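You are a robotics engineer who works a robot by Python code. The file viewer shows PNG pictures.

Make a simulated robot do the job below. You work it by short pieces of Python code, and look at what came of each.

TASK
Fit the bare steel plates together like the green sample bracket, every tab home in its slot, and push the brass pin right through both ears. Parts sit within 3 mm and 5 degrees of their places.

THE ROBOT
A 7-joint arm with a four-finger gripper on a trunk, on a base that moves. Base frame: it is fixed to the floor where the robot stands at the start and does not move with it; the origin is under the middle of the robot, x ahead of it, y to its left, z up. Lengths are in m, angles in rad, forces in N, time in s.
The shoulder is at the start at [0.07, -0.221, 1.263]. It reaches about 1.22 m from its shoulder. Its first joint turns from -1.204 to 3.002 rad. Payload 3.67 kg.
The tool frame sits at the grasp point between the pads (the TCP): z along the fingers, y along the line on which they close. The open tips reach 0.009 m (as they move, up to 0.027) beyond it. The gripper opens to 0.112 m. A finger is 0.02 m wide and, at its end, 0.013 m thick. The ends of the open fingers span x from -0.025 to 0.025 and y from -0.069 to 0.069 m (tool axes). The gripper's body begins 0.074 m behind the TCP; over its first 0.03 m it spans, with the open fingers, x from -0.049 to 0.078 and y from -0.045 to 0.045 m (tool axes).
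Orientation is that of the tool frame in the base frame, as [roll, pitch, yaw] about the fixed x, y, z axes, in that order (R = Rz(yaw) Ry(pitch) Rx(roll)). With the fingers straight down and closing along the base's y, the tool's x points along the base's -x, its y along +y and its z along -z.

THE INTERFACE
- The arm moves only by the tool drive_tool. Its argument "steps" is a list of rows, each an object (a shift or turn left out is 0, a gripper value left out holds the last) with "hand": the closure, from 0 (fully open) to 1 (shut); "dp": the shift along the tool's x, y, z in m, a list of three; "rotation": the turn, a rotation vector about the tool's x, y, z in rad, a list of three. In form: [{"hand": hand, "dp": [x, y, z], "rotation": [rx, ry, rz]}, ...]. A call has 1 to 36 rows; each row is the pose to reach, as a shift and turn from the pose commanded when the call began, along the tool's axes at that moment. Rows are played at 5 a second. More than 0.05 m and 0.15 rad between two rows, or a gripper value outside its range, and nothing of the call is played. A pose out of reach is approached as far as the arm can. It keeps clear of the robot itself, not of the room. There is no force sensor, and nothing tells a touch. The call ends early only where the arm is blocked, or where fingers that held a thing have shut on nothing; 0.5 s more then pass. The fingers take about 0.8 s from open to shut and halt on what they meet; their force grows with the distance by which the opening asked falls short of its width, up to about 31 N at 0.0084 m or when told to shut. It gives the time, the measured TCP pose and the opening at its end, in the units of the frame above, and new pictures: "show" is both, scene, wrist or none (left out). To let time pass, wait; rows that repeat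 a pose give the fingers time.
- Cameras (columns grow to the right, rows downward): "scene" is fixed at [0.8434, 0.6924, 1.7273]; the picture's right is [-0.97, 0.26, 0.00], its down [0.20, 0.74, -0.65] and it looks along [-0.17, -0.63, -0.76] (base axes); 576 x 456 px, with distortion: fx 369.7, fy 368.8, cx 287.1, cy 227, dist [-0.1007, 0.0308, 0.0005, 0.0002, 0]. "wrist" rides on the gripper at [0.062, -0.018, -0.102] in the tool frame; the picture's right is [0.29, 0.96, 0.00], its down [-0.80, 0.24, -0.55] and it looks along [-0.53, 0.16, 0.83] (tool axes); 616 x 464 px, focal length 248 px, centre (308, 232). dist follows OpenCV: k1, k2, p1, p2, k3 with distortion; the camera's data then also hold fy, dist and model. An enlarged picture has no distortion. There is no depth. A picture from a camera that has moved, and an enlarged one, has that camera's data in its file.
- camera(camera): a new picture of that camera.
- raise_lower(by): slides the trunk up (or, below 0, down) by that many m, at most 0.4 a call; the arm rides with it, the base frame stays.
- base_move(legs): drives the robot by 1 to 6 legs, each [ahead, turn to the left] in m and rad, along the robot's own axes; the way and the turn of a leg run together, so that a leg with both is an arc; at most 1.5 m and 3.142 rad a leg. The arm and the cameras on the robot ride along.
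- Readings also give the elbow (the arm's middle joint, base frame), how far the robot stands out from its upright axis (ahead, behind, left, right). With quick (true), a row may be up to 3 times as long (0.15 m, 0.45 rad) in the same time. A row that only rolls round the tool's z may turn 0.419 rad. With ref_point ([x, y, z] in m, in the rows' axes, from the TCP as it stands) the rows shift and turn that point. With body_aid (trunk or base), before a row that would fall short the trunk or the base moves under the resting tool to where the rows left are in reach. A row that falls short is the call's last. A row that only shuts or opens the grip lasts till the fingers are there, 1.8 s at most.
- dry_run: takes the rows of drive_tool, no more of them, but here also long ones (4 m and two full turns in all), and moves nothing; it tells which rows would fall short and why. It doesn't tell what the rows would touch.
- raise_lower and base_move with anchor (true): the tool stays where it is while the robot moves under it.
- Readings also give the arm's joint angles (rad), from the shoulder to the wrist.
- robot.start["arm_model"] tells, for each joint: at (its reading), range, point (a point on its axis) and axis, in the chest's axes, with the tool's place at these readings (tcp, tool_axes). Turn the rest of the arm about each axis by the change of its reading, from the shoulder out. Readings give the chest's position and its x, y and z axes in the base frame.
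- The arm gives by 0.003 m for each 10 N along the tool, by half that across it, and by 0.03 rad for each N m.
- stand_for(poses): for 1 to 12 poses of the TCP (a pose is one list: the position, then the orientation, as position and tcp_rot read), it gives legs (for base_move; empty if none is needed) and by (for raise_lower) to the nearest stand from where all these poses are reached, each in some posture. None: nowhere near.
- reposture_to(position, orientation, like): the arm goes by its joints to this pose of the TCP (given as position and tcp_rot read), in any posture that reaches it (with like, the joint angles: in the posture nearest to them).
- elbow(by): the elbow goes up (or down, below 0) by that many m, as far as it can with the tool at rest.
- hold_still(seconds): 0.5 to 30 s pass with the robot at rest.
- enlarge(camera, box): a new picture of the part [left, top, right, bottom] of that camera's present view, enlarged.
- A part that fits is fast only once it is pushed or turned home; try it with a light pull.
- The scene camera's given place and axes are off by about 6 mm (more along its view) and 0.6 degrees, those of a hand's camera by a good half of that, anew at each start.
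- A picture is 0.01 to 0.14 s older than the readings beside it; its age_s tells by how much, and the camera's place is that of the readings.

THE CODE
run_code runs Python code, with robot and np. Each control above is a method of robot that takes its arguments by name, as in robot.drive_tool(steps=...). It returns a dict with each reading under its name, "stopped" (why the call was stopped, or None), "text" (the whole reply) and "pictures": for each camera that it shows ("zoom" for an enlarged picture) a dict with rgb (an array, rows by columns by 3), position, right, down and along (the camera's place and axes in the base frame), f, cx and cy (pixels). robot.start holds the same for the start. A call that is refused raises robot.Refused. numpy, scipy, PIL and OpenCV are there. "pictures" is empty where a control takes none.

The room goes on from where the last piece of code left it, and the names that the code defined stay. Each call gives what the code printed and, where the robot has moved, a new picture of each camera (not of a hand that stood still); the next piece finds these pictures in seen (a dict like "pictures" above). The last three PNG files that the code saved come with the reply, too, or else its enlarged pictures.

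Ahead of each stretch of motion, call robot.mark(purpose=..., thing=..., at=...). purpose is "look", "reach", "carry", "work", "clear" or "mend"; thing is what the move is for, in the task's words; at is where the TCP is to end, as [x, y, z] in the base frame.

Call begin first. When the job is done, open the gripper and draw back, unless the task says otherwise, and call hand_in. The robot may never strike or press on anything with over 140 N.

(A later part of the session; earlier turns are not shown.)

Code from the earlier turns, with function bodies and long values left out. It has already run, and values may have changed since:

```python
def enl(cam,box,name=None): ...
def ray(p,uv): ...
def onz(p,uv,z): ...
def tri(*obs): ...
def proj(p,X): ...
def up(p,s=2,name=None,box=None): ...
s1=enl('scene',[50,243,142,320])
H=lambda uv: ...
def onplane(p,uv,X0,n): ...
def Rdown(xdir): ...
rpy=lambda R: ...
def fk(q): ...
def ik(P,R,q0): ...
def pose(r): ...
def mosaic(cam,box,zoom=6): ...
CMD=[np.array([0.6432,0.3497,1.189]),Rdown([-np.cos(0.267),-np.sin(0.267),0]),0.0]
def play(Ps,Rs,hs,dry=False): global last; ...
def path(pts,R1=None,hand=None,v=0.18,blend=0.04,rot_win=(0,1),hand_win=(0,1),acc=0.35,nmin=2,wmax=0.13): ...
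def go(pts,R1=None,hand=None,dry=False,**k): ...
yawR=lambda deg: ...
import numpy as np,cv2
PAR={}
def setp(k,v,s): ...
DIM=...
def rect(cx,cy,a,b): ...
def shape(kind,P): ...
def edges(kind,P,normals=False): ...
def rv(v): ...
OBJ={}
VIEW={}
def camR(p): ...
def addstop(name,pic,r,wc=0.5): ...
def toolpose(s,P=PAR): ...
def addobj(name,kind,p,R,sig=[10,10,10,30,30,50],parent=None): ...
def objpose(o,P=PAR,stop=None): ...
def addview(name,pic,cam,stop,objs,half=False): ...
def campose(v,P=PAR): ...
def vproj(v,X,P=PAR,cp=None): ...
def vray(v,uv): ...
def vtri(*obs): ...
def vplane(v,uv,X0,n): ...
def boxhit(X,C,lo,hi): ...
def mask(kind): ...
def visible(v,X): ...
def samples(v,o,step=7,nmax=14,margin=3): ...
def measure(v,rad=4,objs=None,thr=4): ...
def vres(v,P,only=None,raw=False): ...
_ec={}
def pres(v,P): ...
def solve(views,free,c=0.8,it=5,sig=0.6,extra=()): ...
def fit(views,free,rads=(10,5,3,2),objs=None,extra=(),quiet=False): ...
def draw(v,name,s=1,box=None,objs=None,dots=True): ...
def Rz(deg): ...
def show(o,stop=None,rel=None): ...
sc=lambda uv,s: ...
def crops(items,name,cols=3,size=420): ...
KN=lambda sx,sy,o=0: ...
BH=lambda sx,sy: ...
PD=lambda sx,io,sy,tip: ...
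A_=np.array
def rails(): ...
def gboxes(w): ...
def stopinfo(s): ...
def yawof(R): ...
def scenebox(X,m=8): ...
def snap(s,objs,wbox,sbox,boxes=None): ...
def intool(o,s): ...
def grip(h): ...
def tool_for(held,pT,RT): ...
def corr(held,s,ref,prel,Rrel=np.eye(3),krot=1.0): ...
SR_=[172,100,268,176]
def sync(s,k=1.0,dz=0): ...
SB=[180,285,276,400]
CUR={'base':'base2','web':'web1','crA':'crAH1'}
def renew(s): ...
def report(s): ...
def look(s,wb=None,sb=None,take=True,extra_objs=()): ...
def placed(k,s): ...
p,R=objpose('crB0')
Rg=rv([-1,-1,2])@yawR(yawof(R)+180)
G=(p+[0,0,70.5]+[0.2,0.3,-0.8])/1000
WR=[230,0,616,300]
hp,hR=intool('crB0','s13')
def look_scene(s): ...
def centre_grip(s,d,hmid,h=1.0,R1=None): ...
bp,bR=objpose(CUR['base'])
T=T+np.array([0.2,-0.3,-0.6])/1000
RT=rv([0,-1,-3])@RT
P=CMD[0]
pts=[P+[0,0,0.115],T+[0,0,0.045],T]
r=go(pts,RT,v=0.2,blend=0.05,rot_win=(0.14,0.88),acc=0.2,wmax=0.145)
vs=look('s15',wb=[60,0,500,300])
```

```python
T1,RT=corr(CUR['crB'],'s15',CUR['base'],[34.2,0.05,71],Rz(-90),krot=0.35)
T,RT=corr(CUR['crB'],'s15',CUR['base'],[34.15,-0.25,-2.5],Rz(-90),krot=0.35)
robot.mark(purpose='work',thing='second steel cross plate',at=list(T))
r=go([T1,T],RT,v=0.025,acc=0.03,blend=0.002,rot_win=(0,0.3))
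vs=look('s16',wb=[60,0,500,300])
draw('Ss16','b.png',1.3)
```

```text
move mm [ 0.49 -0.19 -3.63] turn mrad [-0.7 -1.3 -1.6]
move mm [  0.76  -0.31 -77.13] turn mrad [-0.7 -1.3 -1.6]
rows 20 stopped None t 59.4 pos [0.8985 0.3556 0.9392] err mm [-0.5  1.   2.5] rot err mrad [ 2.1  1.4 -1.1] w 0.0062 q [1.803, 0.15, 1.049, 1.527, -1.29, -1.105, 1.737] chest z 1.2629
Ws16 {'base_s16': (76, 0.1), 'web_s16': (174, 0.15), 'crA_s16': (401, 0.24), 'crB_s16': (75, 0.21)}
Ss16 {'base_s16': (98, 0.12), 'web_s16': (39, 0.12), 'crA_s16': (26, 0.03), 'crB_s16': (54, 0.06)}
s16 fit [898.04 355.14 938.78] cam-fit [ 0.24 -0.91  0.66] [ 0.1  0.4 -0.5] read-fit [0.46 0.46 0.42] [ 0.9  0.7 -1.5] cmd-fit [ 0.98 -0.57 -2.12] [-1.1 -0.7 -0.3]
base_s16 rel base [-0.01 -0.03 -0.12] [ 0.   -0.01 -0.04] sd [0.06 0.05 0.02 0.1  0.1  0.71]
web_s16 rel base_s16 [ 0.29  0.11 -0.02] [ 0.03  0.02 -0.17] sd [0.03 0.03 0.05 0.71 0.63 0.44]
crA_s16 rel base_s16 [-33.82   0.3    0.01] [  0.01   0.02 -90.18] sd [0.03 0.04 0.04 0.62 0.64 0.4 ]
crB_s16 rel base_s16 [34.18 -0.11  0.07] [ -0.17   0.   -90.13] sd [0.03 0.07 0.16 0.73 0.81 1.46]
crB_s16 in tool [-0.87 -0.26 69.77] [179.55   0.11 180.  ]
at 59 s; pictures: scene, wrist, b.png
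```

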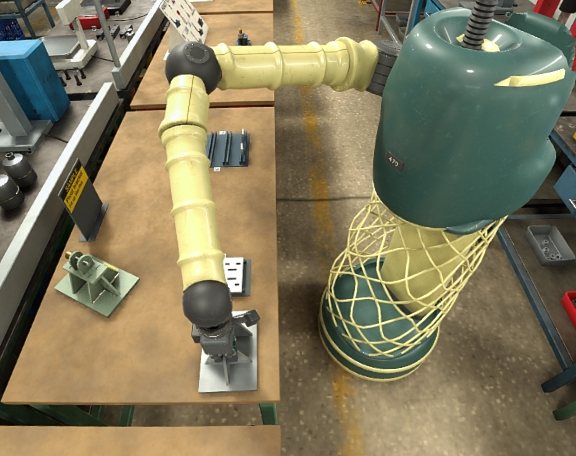

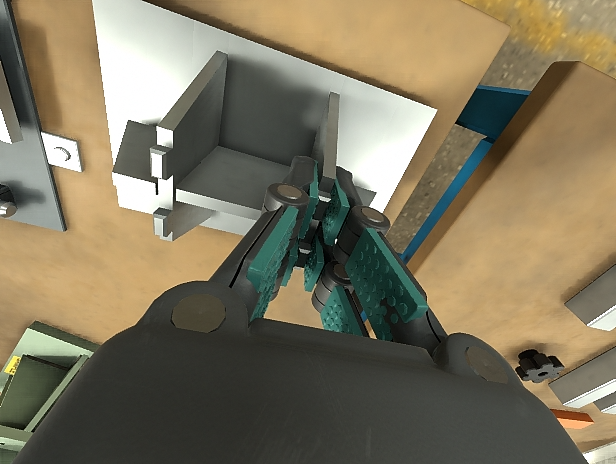

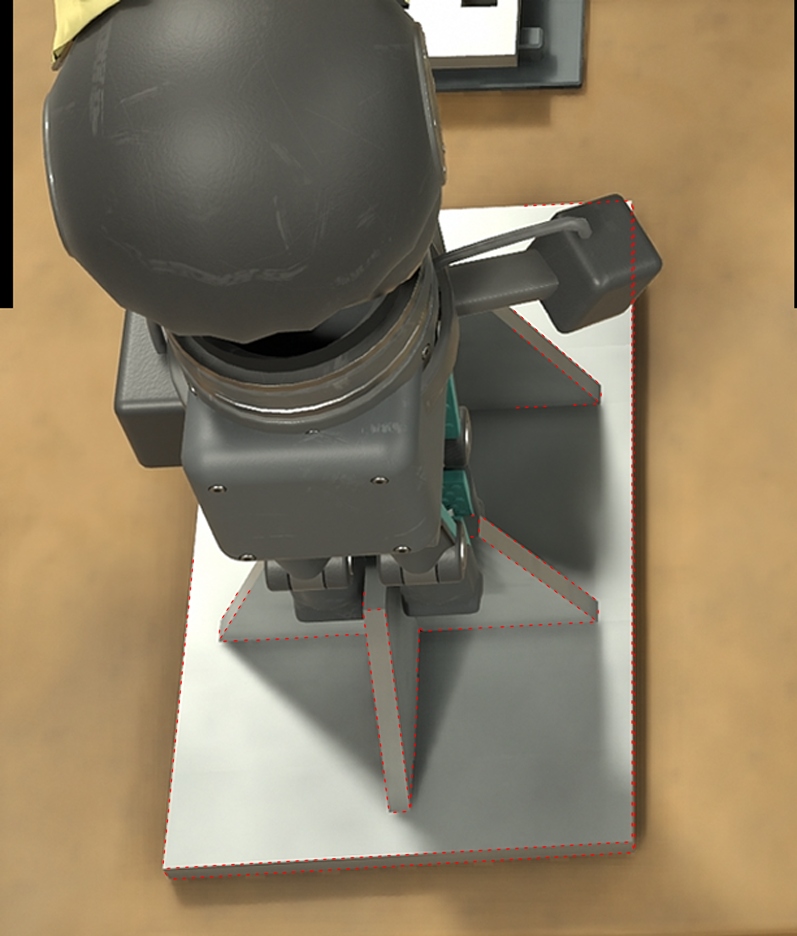

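```python
crops([(VIEW['Ws10']['pic'],(300,1030),150),(VIEW['Ws10']['pic'],(600,1090),150),(VIEW['Sb']['pic'],(168,140),45),(VIEW['Sb']['pic'],(158,232),45)],'a.png',cols=2,size=640)
```

```text
at 59 s; pictures: a.png
```

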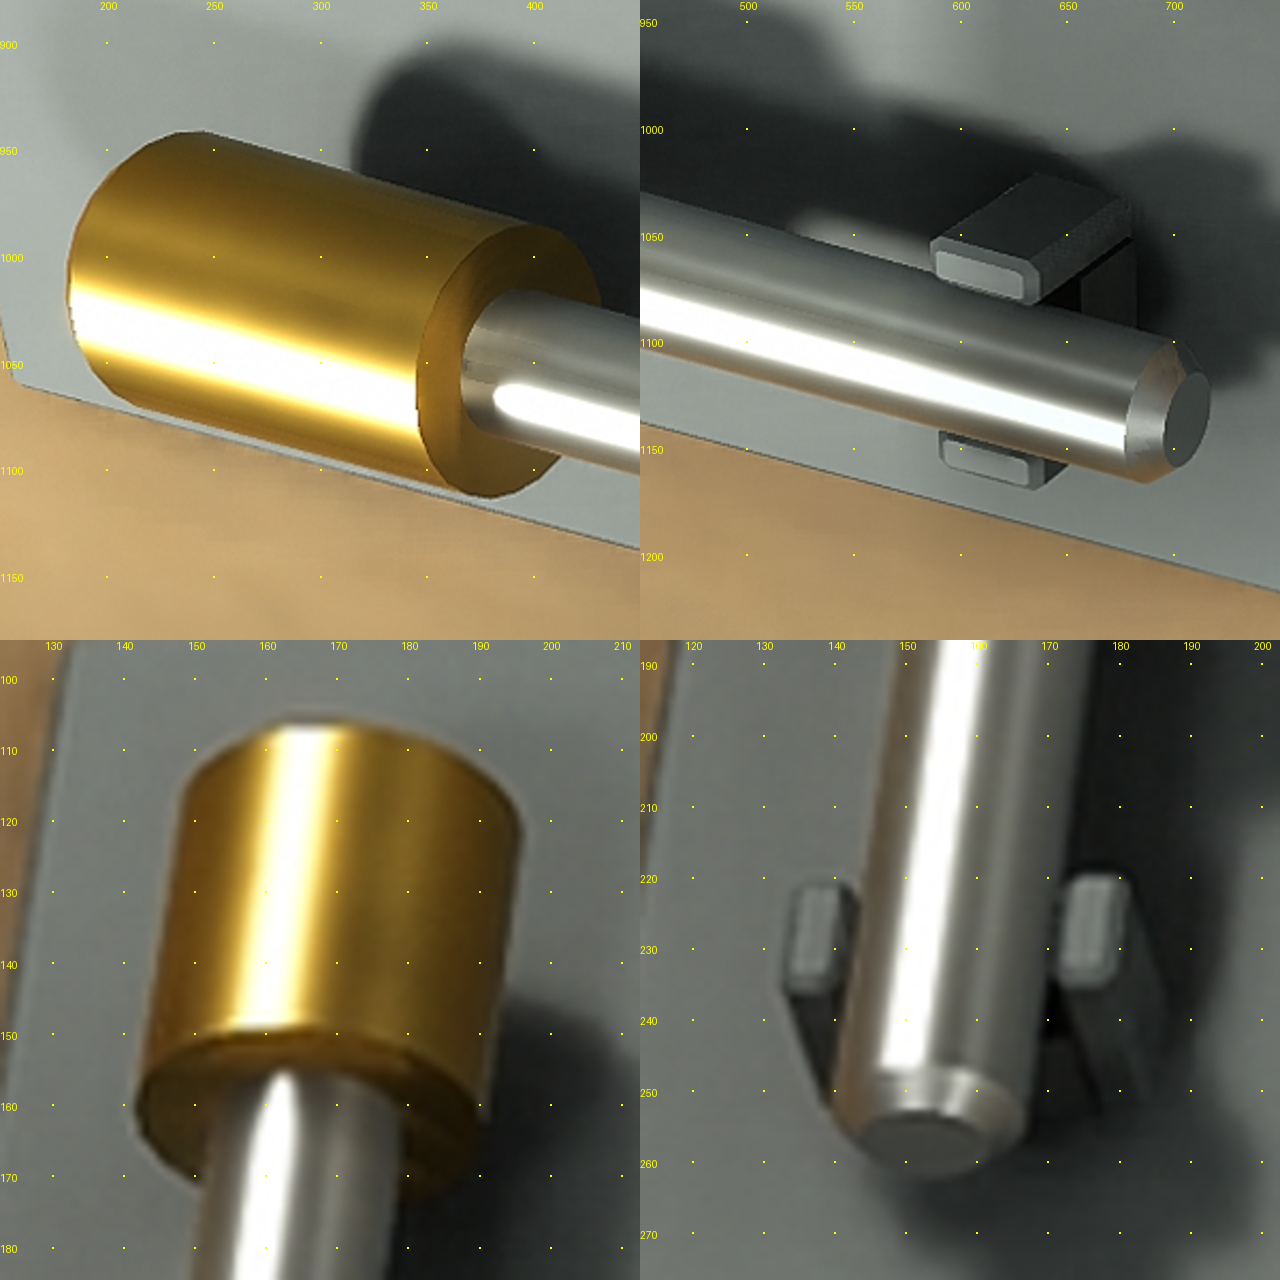

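```python
Xt,e=vtri(('Ws10',(706.5,1136.5)),('Sb',(152.5,257.5)));print(Xt,e)
Xh,e=vtri(('Ws10',(388,1049)),('Sb',(166.3,162)));print(Xh,e,np.linalg.norm(Xt-Xh),np.degrees(np.arctan2(*(Xt-Xh)[[1,0]])))
for k,v in dict(pR=11,pH=24,pr=6,pL=round(np.linalg.norm(Xt-Xh)),pc=3,pt=4).items(): setp(k,v,2);DIM[k]=v
if '_edges0' not in globals(): _edges0,_samples0,_visible0=edges,samples,visible
NA=180
def edges(kind,P,normals=False):
    if kind!='pin': return _edges0(kind,P,normals)
    R_,H_,r_,L_,c_,t_=[P[k][0] for k in('pR','pH','pr','pL','pc','pt')]
    a=np.arange(NA)*2*np.pi/NA;n=np.c_[a*0,np.cos(a),np.sin(a)];t=np.c_[a*0,-np.sin(a),np.cos(a)];x=np.tile([1.,0,0],(NA,1))
    E=[np.stack([x*-H_+n*R_,n*R_],1),np.stack([n*r_,x*(L_-c_)+n*r_],1)]
    for xx,rr in((-H_,R_),(0,R_),(0,r_),(L_-c_,r_),(L_,t_)): E.append(np.stack([x*xx+n*rr-t*.5,x*xx+n*rr+t*.5],1)[::5])
    E=np.concatenate(E)
    if not normals: return E
    ch=(n*c_+x*(r_-t_))/np.hypot(c_,r_-t_)
    return E,np.concatenate([np.stack([n,n],1)]*2+[np.stack(q,1)[::5] for q in((n,-x),(n,x),(n,x),(n,ch),(ch,x))])
def visible(v,X):
    V=VIEW[v];keep=V['objs'];pins=[o for o in keep if OBJ[o]['kind']=='pin'];V['objs']=[o for o in keep if o not in pins]
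    try: vis=_visible0(v,X)
    finally: V['objs']=keep
    C,_=campose(v)
    for o in pins:
        p,R=objpose(o,PAR,V['stop']);x=(X-p)@R;c=(C-p)@R
        for x0,x1,rr in((-PAR['pH'][0]+.05,-.05,PAR['pR'][0]),(0,PAR['pL'][0]-PAR['pc'][0]-.05,PAR['pr'][0])):
            t0,t1=boxhit(x,c,[x0,-rr,-rr],[x1,rr,rr]);k=np.where(t1>t0)[0]
            t=t0[k,None]+(t1-t0)[k,None]*np.linspace(0,1,30);q=x[k,None,1:]+t[...,None]*(c-x[k])[:,None,1:]
            vis[k[(np.linalg.norm(q,axis=2)<rr-.05).any(1)]]=False
    return vis
def samples(v,o,step=7,nmax=14,margin=3):
    if OBJ[o]['kind']!='pin': return _samples0(v,o,step,nmax,margin)
    V=VIEW[v];E,N=edges('pin',PAR,True);p,R=objpose(o,PAR,V['stop']);E=E@R.T+p;N=N@R.T;C,Rc=campose(v)
    d=C-E.mean(1);d/=np.linalg.norm(d,axis=1)[:,None];fc=(N*d[:,None]).sum(2);I=[];S=[]
    for b in(0,NA):
        q=abs(fc[b:b+NA,0])
        for i in np.where((q<=np.roll(q,1))&(q<np.roll(q,-1)))[0]: I+=[b+i]*14;S+=list(np.linspace(.05,.95,14))
    for i in range(2*NA,len(E)):
        if fc[i].max()>0.02: I.append(i);S.append(.5)
    I=np.array(I);S=np.array(S);X=E[I,0]+S[:,None]*(E[I,1]-E[I,0]);u=vproj(v,X);h,w=V['pic']['rgb'].shape[:2]
    k=(u[:,0]>12)&(u[:,0]<w-12)&(u[:,1]>12)&(u[:,1]<h-12)&visible(v,X);I,u=I[k],u[k]
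    U=vproj(v,E[I]);t=U[:,1]-U[:,0];return I,u,t/np.linalg.norm(t,axis=1)[:,None]
addobj('pin0','pin',Xh,Rz(76.3),[3,3,3,.01,30,30]);_ec.clear()
for v in('Ws10','Sb'): VIEW[v]['objs'].append('pin0')
PD_=['pR','pH','pr','pL','pc','pt']
fit(['Ws10','Sb'],['pin0']+PD_,rads=(10,6,4,2),objs=['pin0']);show('pin0');show('pin0',None,'top0');print({k:PAR[k].round(2) for k in PD_})
draw('Ws10','a.png',2,(150,900,760,1200))
# sample
addobj('smp','base',[1219.9,45.9,868.9],Rz(140.4),[10,10,5,1,1,50]);addview('Ssm',s1,'scene',None,['smp'],half=True)
VIEW['Ssm']['pts']=[('smp',x,A_(H(u)),1) for x,u in [((-100,-66,0),(69,528)),((100,-66,0),(721,852)),((100,66,0),(1104,399)),((-100,66,0),(483,120))]]
VIEW['Ssm']['M']={};measure('Ssm',2);VIEW['Ssm']['M']={};solve(['Ssm','Sb'],['smp']);VIEW['Ssm']['pts']=[]
for n,k,p,R in [('m1','web',[0,0,0],Rz(0)),('m2','cross',[34,0,0],Rz(90)),('m3','cross',[-34,0,0],Rz(90)),('m4','top',[0,0,78],Rz(0)),('m5','ear',[15,0,78],Rz(90)),('m6','ear',[-15,0,78],Rz(90)),('m7','pin',[-18,0,108],Rz(0))]:
    addobj(n,k,p,R,[3,.1,.1,.01,.1,.1],'smp');VIEW['Ssm']['objs'].append(n)
fit(['Ssm'],['smp','m7'],rads=(4,3,2));show('smp');show('m7',None,'smp');draw('Ssm','b.png',2.4)
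```

```text
[938.3035 136.4076 878.1017] [0.02, 0.02]
[926.2174  87.8364 878.356 ] [0.07, 0.07] 50.052935243474835 76.02669716821569
Ws10 {'crAH1': (111, 0.1), 'base2': (177, 0.08), 'web1': (204, 0.15), 'top0': (383, 0.11), 'pin0': (169, 0.12)}
Sb {'base': (195, 0.17), 'top0': (161, 0.17), 'pin0': (165, 0.14)}
pin0 rel None [926.41  87.79 878.06] [-0.    0.05 76.2 ] sd [0.08 0.07 0.12 0.01 2.55 1.51]
pin0 rel top0 [-12.41 -85.95  -3.03] [ 0.01  0.1  -0.06] sd [0.08 0.07 0.12 0.01 2.55 1.51]
{'pR': array([10.94]), 'pH': array([23.05]), 'pr': array([5.96]), 'pL': array([49.93]), 'pc': array([2.02]), 'pt': array([3.96])}
Ssm {'smp': (105, 0.22), 'm1': (34, 0.12), 'm2': (79, 0.16), 'm3': (41, 0.15), 'm4': (104, 0.1), 'm5': (44, 0.07), 'm6': (42, 0.06), 'm7': (95, 0.07)}
smp rel None [1217.44   41.94  869.06] [  0.02  -0.02 139.6 ] sd [0.34 0.12 0.37 0.52 0.56 0.65]
m7 rel smp [-18.27  -0.   108.  ] [0. 0. 0.] sd [0.11 0.06 0.1  0.01 0.1  0.1 ]
at 59 s; pictures: a.png, b.png
```

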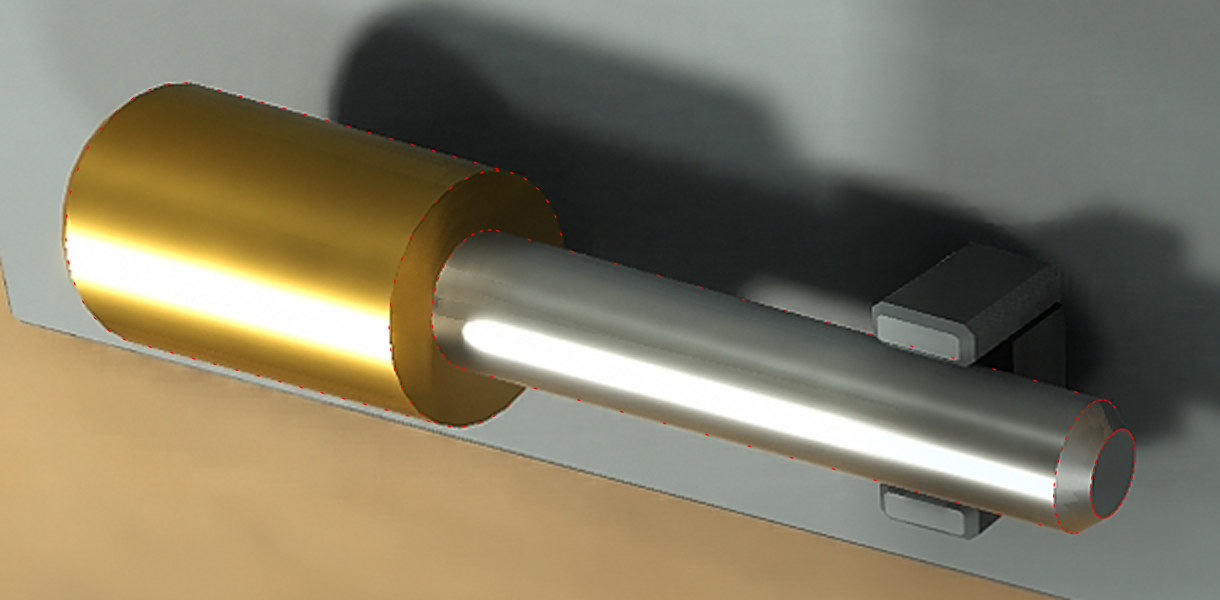

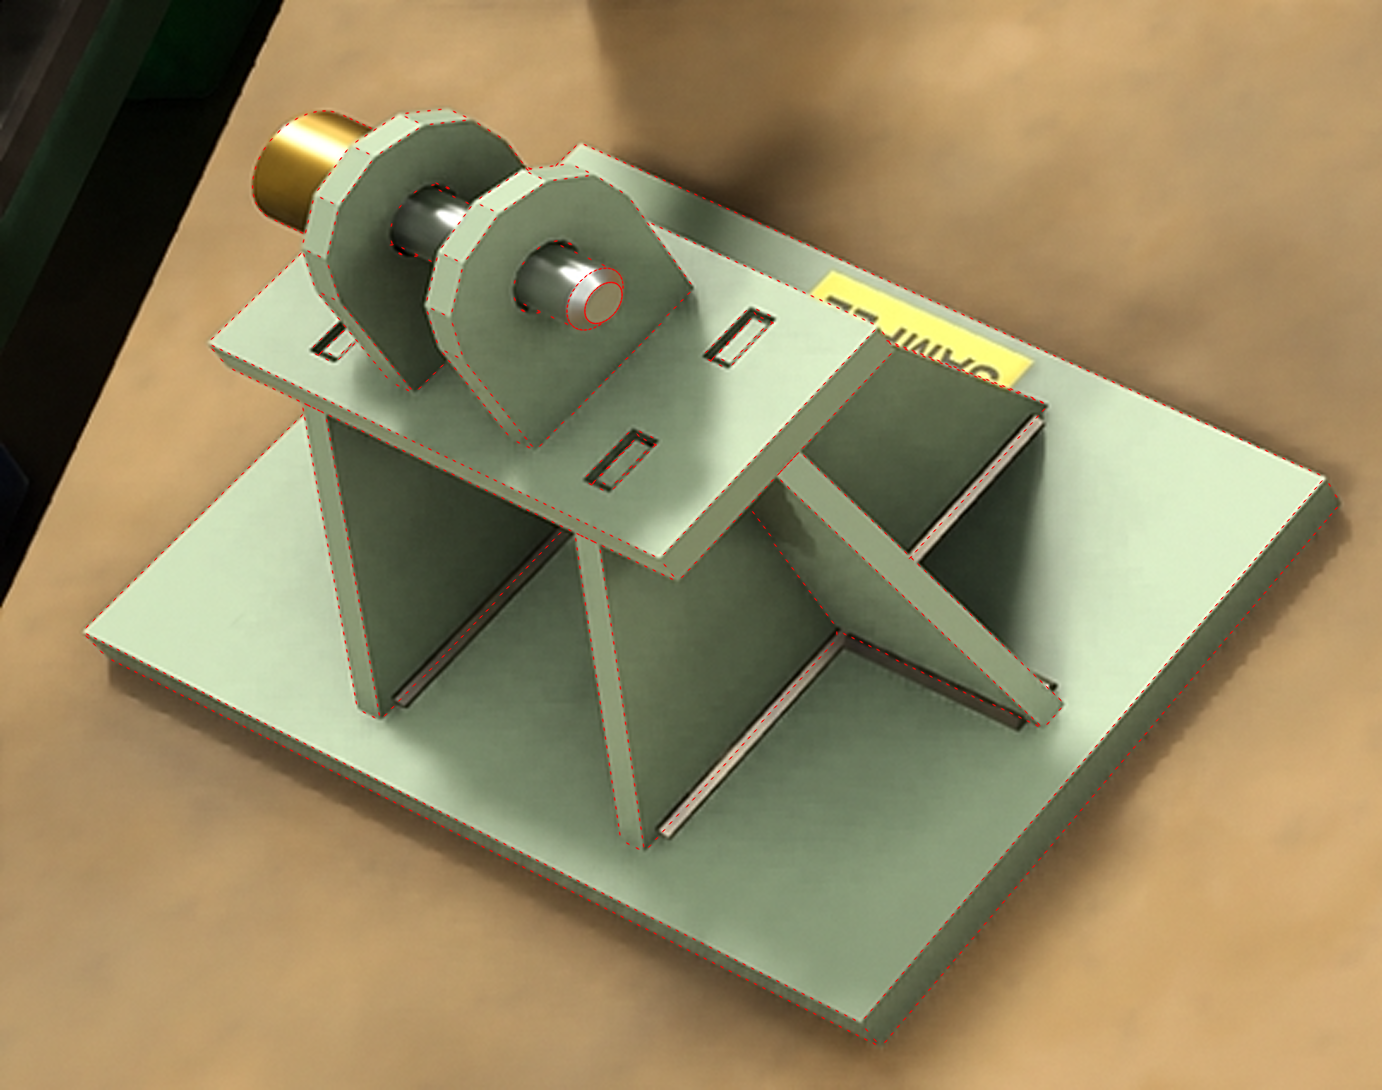

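```python
for k,v in dict(pR=11,pH=24,pr=6,pL=50,pc=2,pt=4).items(): setp(k,v,1)
placed('crB','s16')
P=CMD[0].copy()
robot.mark(purpose='clear',thing='second steel cross plate',at=list(P+[0,0,0.08]))
r=grip(0.80)
p,R=objpose('top0');Rg=yawR(yawof(R)+180);G=(p+[0,0,10.5]+[0.8,-0.4,-0.3])/1000
robot.mark(purpose='reach',thing='steel top plate',at=list(G))
r=go([P+[0,0,0.085],G+[0,0,0.125],G],Rg,0.33,v=0.12,blend=0.042,rot_win=(0.1,0.9),hand_win=(0.15,0.7),acc=0.25,wmax=0.145)
vs=snap('s17',['top0','pin0'],[60,0,520,330],[180,225,276,330])
fit(vs,['s17'],rads=(16,10,6,3,2),objs=['top0']);fit(vs,['pin0','pH'],rads=(6,3,2));stopinfo('s17');hp,hR=intool('top0','s17');show('pin0');print(PAR['pH'])
draw('Ws17','a.png',.5);draw('Ss17','b.png',1.3)
```

```text
rows 1 stopped None t 60.0 pos [0.8993 0.3545 0.9369] err mm [ 0.3 -0.1  0.2] rot err mrad [ 2.1  1.4 -1.1] w 0.0218 q [1.801, 0.15, 1.047, 1.527, -1.292, -1.103, 1.737] chest z 1.2628
rows 23 stopped None t 64.9 pos [0.8457 0.1185 0.8908] err mm [-1.  -1.4 -0.5] rot err mrad [-0.1  3.7 -0.3] w 0.0752 q [1.768, 0.599, 1.011, 1.997, -1.6, -1.098, 0.295] chest z 1.2631
Ws17 {'top0': (412, 0.11)}
Ss17 {'top0': (107, 0.21)}
Ws17 {'top0': (412, 0.11), 'pin0': (68, 0.45)}
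Ss17 {'top0': (107, 0.21), 'pin0': (170, 0.31)}
s17 fit [845.29 118.65 890.71] cam-fit [-0.04  0.18 -0.12] [-0.1  0.2  0.3] read-fit [ 0.41 -0.15  0.09] [-1.5  0.8  0.1] cmd-fit [1.38 1.21 0.58] [-1.4 -2.9  0.5]
top0 in tool [-1.7  -0.21  9.62] [179.81   0.01 179.97]
pin0 rel None [926.48  87.74 878.03] [ 0.   -0.12 76.26] sd [0.03 0.03 0.05 0.01 1.22 1.02]
[23.821]
at 65 s; pictures: scene, wrist, a.png, b.png
```

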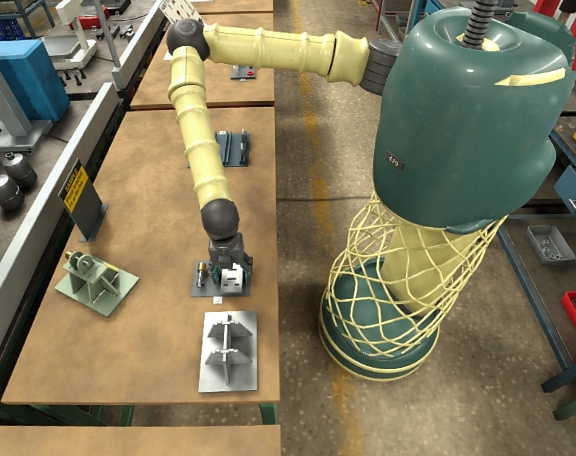

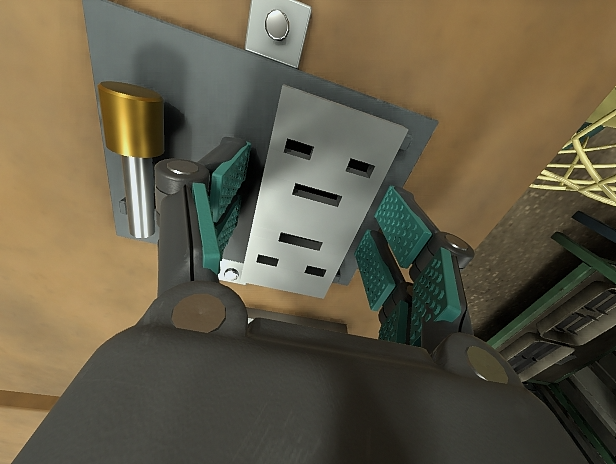

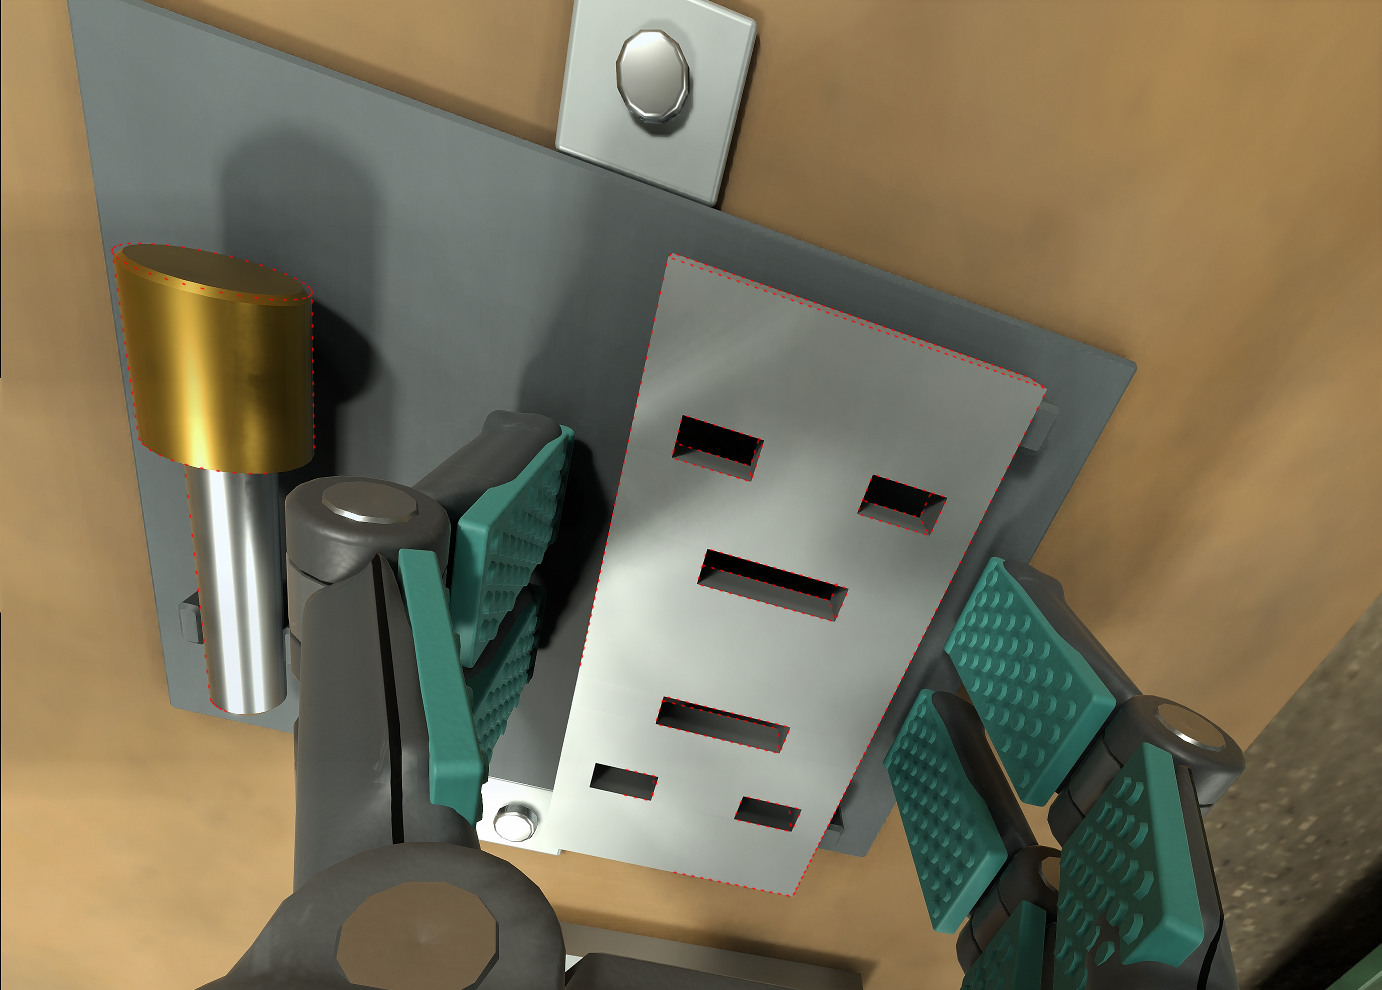

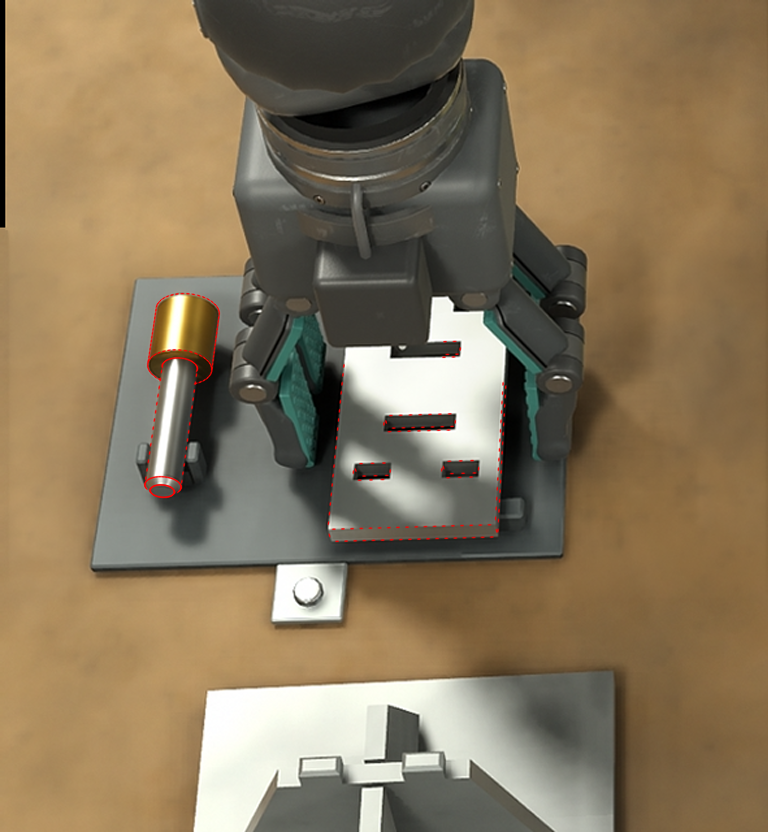

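```python
setp('pH',23,1);fit(vs+['Ws10'],['pin0'],rads=(6,3,2),objs=['pin0']);show('pin0')
look_scene('b17')
r=centre_grip('s17',[hp[0]*.8,0,-0.8],0.44)
addobj('topH0','top',[0,0,10.5],hR,[2,2,2,30,30,30],'tool')
vs=snap('s18',['topH0','pin0'],[60,0,520,330],[180,225,276,330])
fit(vs,['s18','topH0'],rads=(20,16,10,6,3,2));stopinfo('s18');intool('topH0','s18');show('topH0','s18','top0')
draw('Ws18','a.png',.35)
```

```text
Ws17 {'top0': (412, 0.11), 'pin0': (73, 0.54)}
Ss17 {'top0': (107, 0.21), 'pin0': (171, 0.23)}
Ws10 {'crAH1': (111, 0.1), 'base2': (177, 0.08), 'web1': (204, 0.15), 'top0': (383, 0.11), 'pin0': (166, 0.21)}
pin0 rel None [926.46  87.75 878.01] [-0.   -0.13 76.31] sd [0.01 0.01 0.02 0.01 0.7  0.61]
Sb17 {'base_b17': (104, 0.13), 'web_b17': (112, 0.09), 'crA_b17': (104, 0.06), 'crB_b17': (111, 0.08)}
base_b17 rel base [-0.01 -0.07 -0.12] [ 0.   -0.01 -0.  ] sd [0.07 0.07 0.02 0.1  0.1  0.92]
web_b17 rel base_b17 [0.3  0.13 0.01] [ 0.03 -0.02 -0.18] sd [0.25 0.12 0.43 1.31 2.33 1.23]
crA_b17 rel base_b17 [-33.79   0.34   0.04] [  0.06   0.01 -90.19] sd [0.14 0.25 0.43 1.91 1.59 2.53]
crB_b17 rel base_b17 [34.17  0.14  0.08] [  0.02   0.03 -90.14] sd [0.14 0.2  0.44 1.42 1.65 2.25]
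rows 3 stopped None t 66.4 pos [0.848  0.1199 0.8912] err mm [ 1.  -1.3 -0.9] rot err mrad [-1.1  4.  -2.3] w 0.0554 q [1.77, 0.595, 1.011, 1.993, -1.595, -1.096, 0.293] chest z 1.2629
Ws18 {'topH0': (425, 0.13), 'pin0': (106, 0.27)}
Ss18 {'topH0': (91, 0.13), 'pin0': (172, 0.22)}
s18 fit [846.57 120.24 891.69] cam-fit [-0.36  0.77 -0.11] [-0.5  1.5 -0.6] read-fit [ 1.43 -0.34 -0.49] [-2.6  0.5 -1.9] cmd-fit [0.43 0.94 0.4 ] [-1.5 -3.5  0.5]
topH0 in tool [ 0.69  0.13 10.58] [179.82  -0.02 179.96]
topH0 rel top0 [-0.54 -0.52  0.02] [0.04 0.03 0.02] sd [0.01 0.01 0.02 1.01 0.44 0.22]
at 66 s; pictures: scene, wrist, a.png
```

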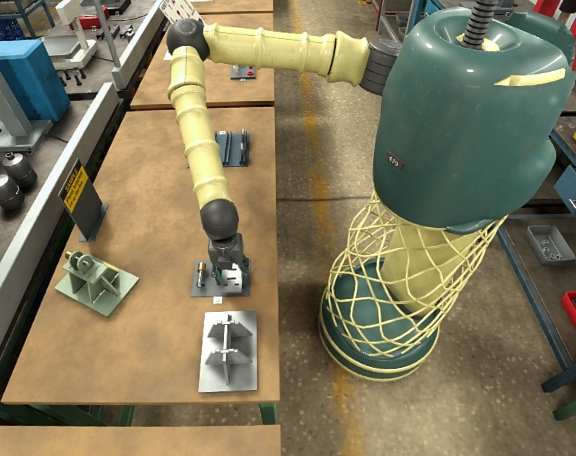

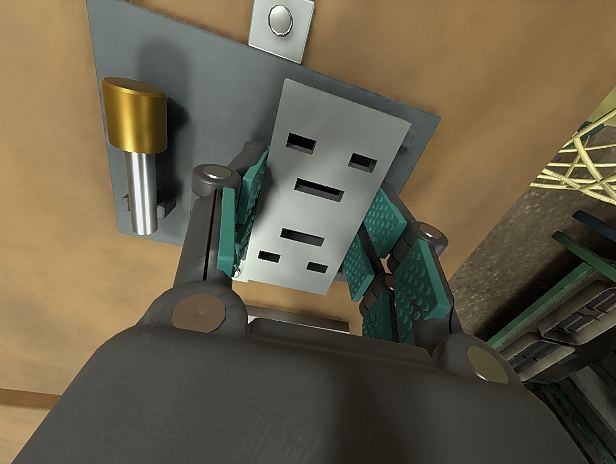

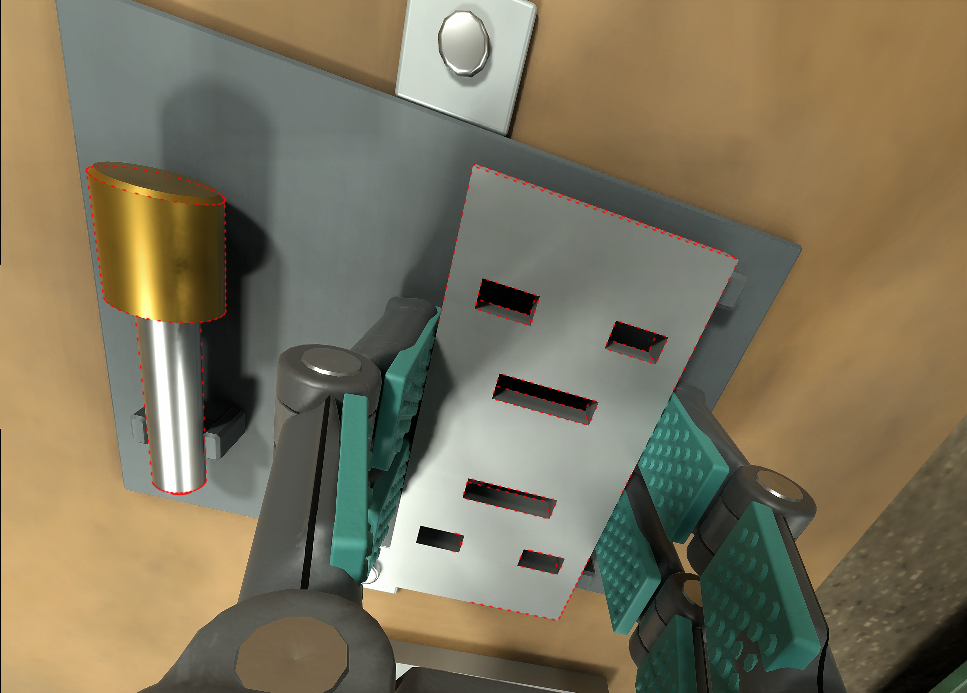

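```python
bp,bR=objpose(CUR['base'])
T,RT=tool_for('topH0',bp+bR@[0.15,0.22,88.5],bR@Rz(-0.16));T=T+np.array([0.6,0.4,0.3])/1000;RT=rv([-1,-1.5,0.5])@RT
P=CMD[0]
pts=[P+[0,0,0.108],T+[0,0,0.034],T]
robot.mark(purpose='carry',thing='steel top plate',at=list(T-[0,0,0.0105]))
r=go(pts,RT,v=0.11,blend=0.045,rot_win=(0.14,0.88),acc=0.15)
CUR['top']='topH0'
vs=look('s19',wb=[140,0,520,310])
draw('Ws19','a.png',.55);draw('Ss19','b.png',1.3)
```

```text
rows 19 stopped None t 70.4 pos [0.892  0.3239 0.9695] err mm [-0.1  1.   1.2] rot err mrad [-3.6  4.8 -5. ] w 0.0554 q [1.778, 0.248, 1.157, 1.609, -1.367, -1.211, 0.202] chest z 1.2628
Ws19 {'base_s19': (70, 0.2), 'web_s19': (86, 0.25), 'crA_s19': (86, 0.1), 'top_s19': (431, 0.13)}
Ss19 {'base_s19': (100, 0.13), 'web_s19': (30, 0.09), 'crA_s19': (18, 0.04), 'crB_s19': (69, 0.08), 'top_s19': (102, 0.1)}
s19 fit [892.51 323.44 968.65] cam-fit [-0.05 -0.19  0.74] [-1.3  1.1  1.5] read-fit [-0.51  0.46  0.85] [-1.3  1.1 -1.3] cmd-fit [-0.46 -0.5  -0.33] [ 2.3 -3.7  3.7]
base_s19 rel base [-0.04 -0.1  -0.12] [ 0.   -0.01  0.  ] sd [0.06 0.06 0.02 0.1  0.1  0.75]
web_s19 rel base_s19 [ 0.26  0.21 -0.03] [ 0.12 -0.02 -0.17] sd [0.05 0.05 0.26 0.93 0.9  0.69]
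crA_s19 rel base_s19 [-33.84   0.31  -0.03] [  0.03   0.04 -90.21] sd [0.16 0.14 0.13 1.77 2.14 0.91]
crB_s19 rel base_s19 [34.2   0.18  0.07] [  0.07   0.05 -90.14] sd [0.15 0.2  0.45 2.04 2.69 2.76]
top_s19 rel base_s19 [ 1.25 -0.59 89.14] [ 0.07  0.21 -0.36] sd [0.01 0.01 0.03 1.   0.46 0.22]
top_s19 in tool [ 0.69  0.12 10.58] [179.81  -0.02 179.97]
at 70 s; pictures: scene, wrist, a.png, b.png
```

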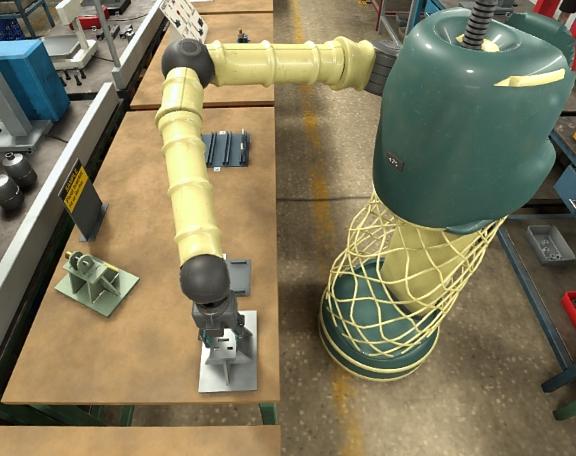

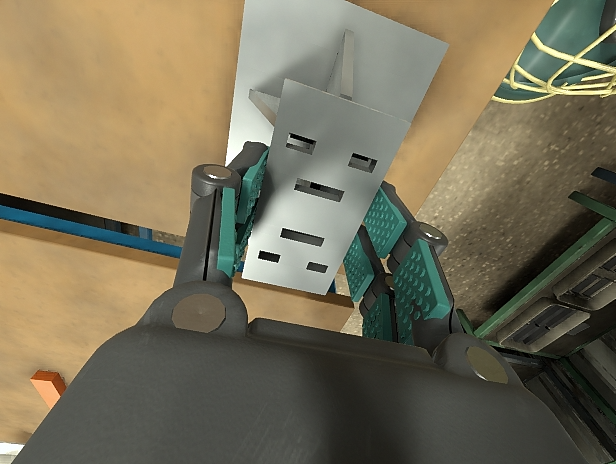

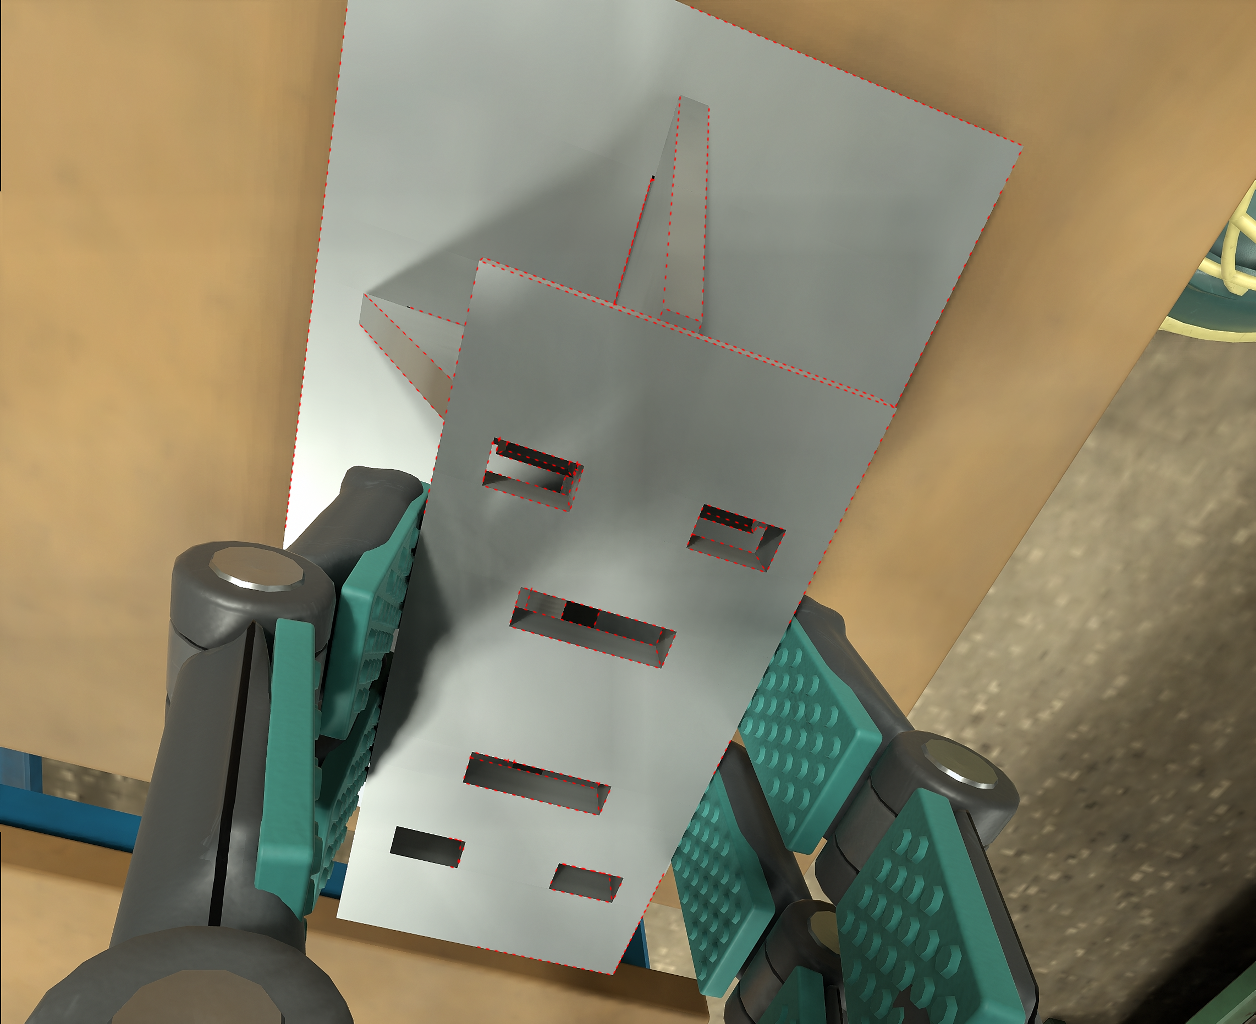

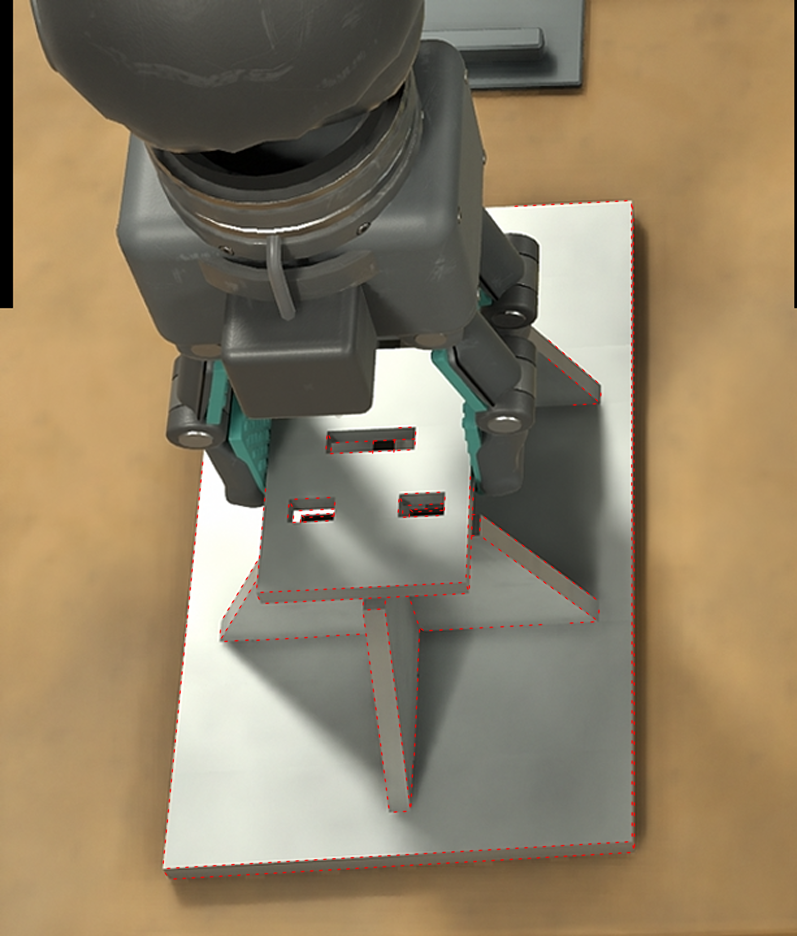

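```python
T,RT=corr(CUR['top'],'s19',CUR['base'],[0.35,0.1,86],Rz(-0.16),krot=0.4)
r=go([T],RT,v=0.01,acc=0.04)
vs=look('s20',wb=[140,0,520,310])
def relp(k,s):
    a,B=objpose(CUR['base']);p,R=objpose(CUR[k],PAR,s);return B.T@(p-a),B.T@R
p,_=relp('top','s20')
if np.abs(p[:2]-[0.18,0.24]).max()<0.7:
    T,RT=corr(CUR['top'],'s20',CUR['base'],[0.18,0.24,75],Rz(-0.16),krot=0.3)
    robot.mark(purpose='work',thing='steel top plate',at=list(T))
    r=go([T],RT,v=0.012,acc=0.05)
    vs=look('s21',wb=[140,0,520,310])
draw(vs[0],'a.png',.45);draw(vs[1],'b.png',1.3)
```

```text
move mm [-0.87 -0.74 -3.14] turn mrad [ 1.3 -0.8  1.4]
rows 3 stopped None t 71.4 pos [0.8922 0.3223 0.9649] err mm [ 1.   0.1 -0.3] rot err mrad [ 0.5  2.4 -1.4] w 0.0554 q [1.775, 0.25, 1.154, 1.614, -1.372, -1.203, 0.201] chest z 1.2629
Ws20 {'base_s20': (71, 0.2), 'web_s20': (65, 0.19), 'crA_s20': (123, 0.17), 'top_s20': (430, 0.12)}
Ss20 {'base_s20': (100, 0.16), 'web_s20': (31, 0.08), 'crA_s20': (17, 0.25), 'crB_s20': (74, 0.09), 'top_s20': (113, 0.12)}
s20 fit [891.41 322.71 964.94] cam-fit [0.76 0.95 0.53] [-0.3 -0.   1. ] read-fit [ 0.79 -0.41 -0.04] [-1.1  0.1 -2. ] cmd-fit [-0.23 -0.51  0.24] [-1.6 -2.3 -0.6]
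base_s20 rel base [ 0.01 -0.14 -0.12] [ 0.   -0.01  0.  ] sd [0.06 0.06 0.02 0.1  0.1  0.73]
web_s20 rel base_s20 [ 0.17  0.23 -0.09] [ 0.08  0.02 -0.17] sd [0.07 0.05 0.26 0.96 1.06 0.72]
crA_s20 rel base_s20 [-33.95   0.34   0.3 ] [  0.06   0.12 -90.25] sd [0.04 0.05 0.11 0.88 0.8  0.83]
crB_s20 rel base_s20 [34.16  0.22  0.07] [  0.04  -0.06 -90.13] sd [0.15 0.2  0.45 2.03 2.24 2.77]
top_s20 rel base_s20 [ 0.31  0.37 85.42] [-0.   -0.11 -0.03] sd [0.01 0.01 0.03 0.99 0.46 0.22]
top_s20 in tool [ 0.69  0.12 10.58] [179.8   -0.01 179.97]
move mm [  0.1   -0.15 -10.42] turn mrad [-0.6  0.1 -0.7]
rows 6 stopped None t 72.8 pos [0.8925 0.3231 0.9589] err mm [1.2 1.  4.1] rot err mrad [ 1.1  2.2 -0.7] w 0.0554 q [1.77, 0.246, 1.145, 1.613, -1.375, -1.192, 0.201] chest z 1.263
Ws21 {'base_s21': (74, 0.12), 'web_s21': (66, 0.33), 'crA_s21': (193, 0.15), 'crB_s21': (62, 0.28), 'top_s21': (373, 0.12)}
Ss21 {'base_s21': (98, 0.17), 'web_s21': (39, 0.09), 'crA_s21': (16, 0.07), 'crB_s21': (71, 0.1), 'top_s21': (88, 0.09)}
s21 fit [891.04 322.39 957.56] cam-fit [ 0.73  0.54 -0.47] [0.5 0.3 1. ] read-fit [1.46 0.71 1.34] [ 1.1 -0.2 -2.5] cmd-fit [ 0.23 -0.34 -2.8 ] [-0.  -2.5 -1.7]
base_s21 rel base [ 0.   -0.14 -0.11] [ 0.   -0.01 -0.01] sd [0.05 0.06 0.02 0.1  0.1  0.72]
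web_s21 rel base_s21 [0.12 0.26 0.21] [ 0.12 -0.19 -0.13] sd [0.07 0.05 0.3  0.99 1.2  0.76]
crA_s21 rel base_s21 [-33.61   0.56  -0.13] [  0.16   0.13 -90.02] sd [0.15 0.15 0.08 1.87 1.96 0.76]
crB_s21 rel base_s21 [34.06  0.44 -0.03] [ -0.06   0.05 -90.15] sd [0.09 0.15 0.08 2.05 1.19 1.63]
top_s21 rel base_s21 [-0.1   0.65 78.04] [ 0.02  0.02 -0.  ] sd [0.01 0.01 0.03 1.1  0.52 0.22]
top_s21 in tool [ 0.69  0.11 10.59] [179.82  -0.02 179.98]
at 73 s; pictures: scene, wrist, a.png, b.png
```

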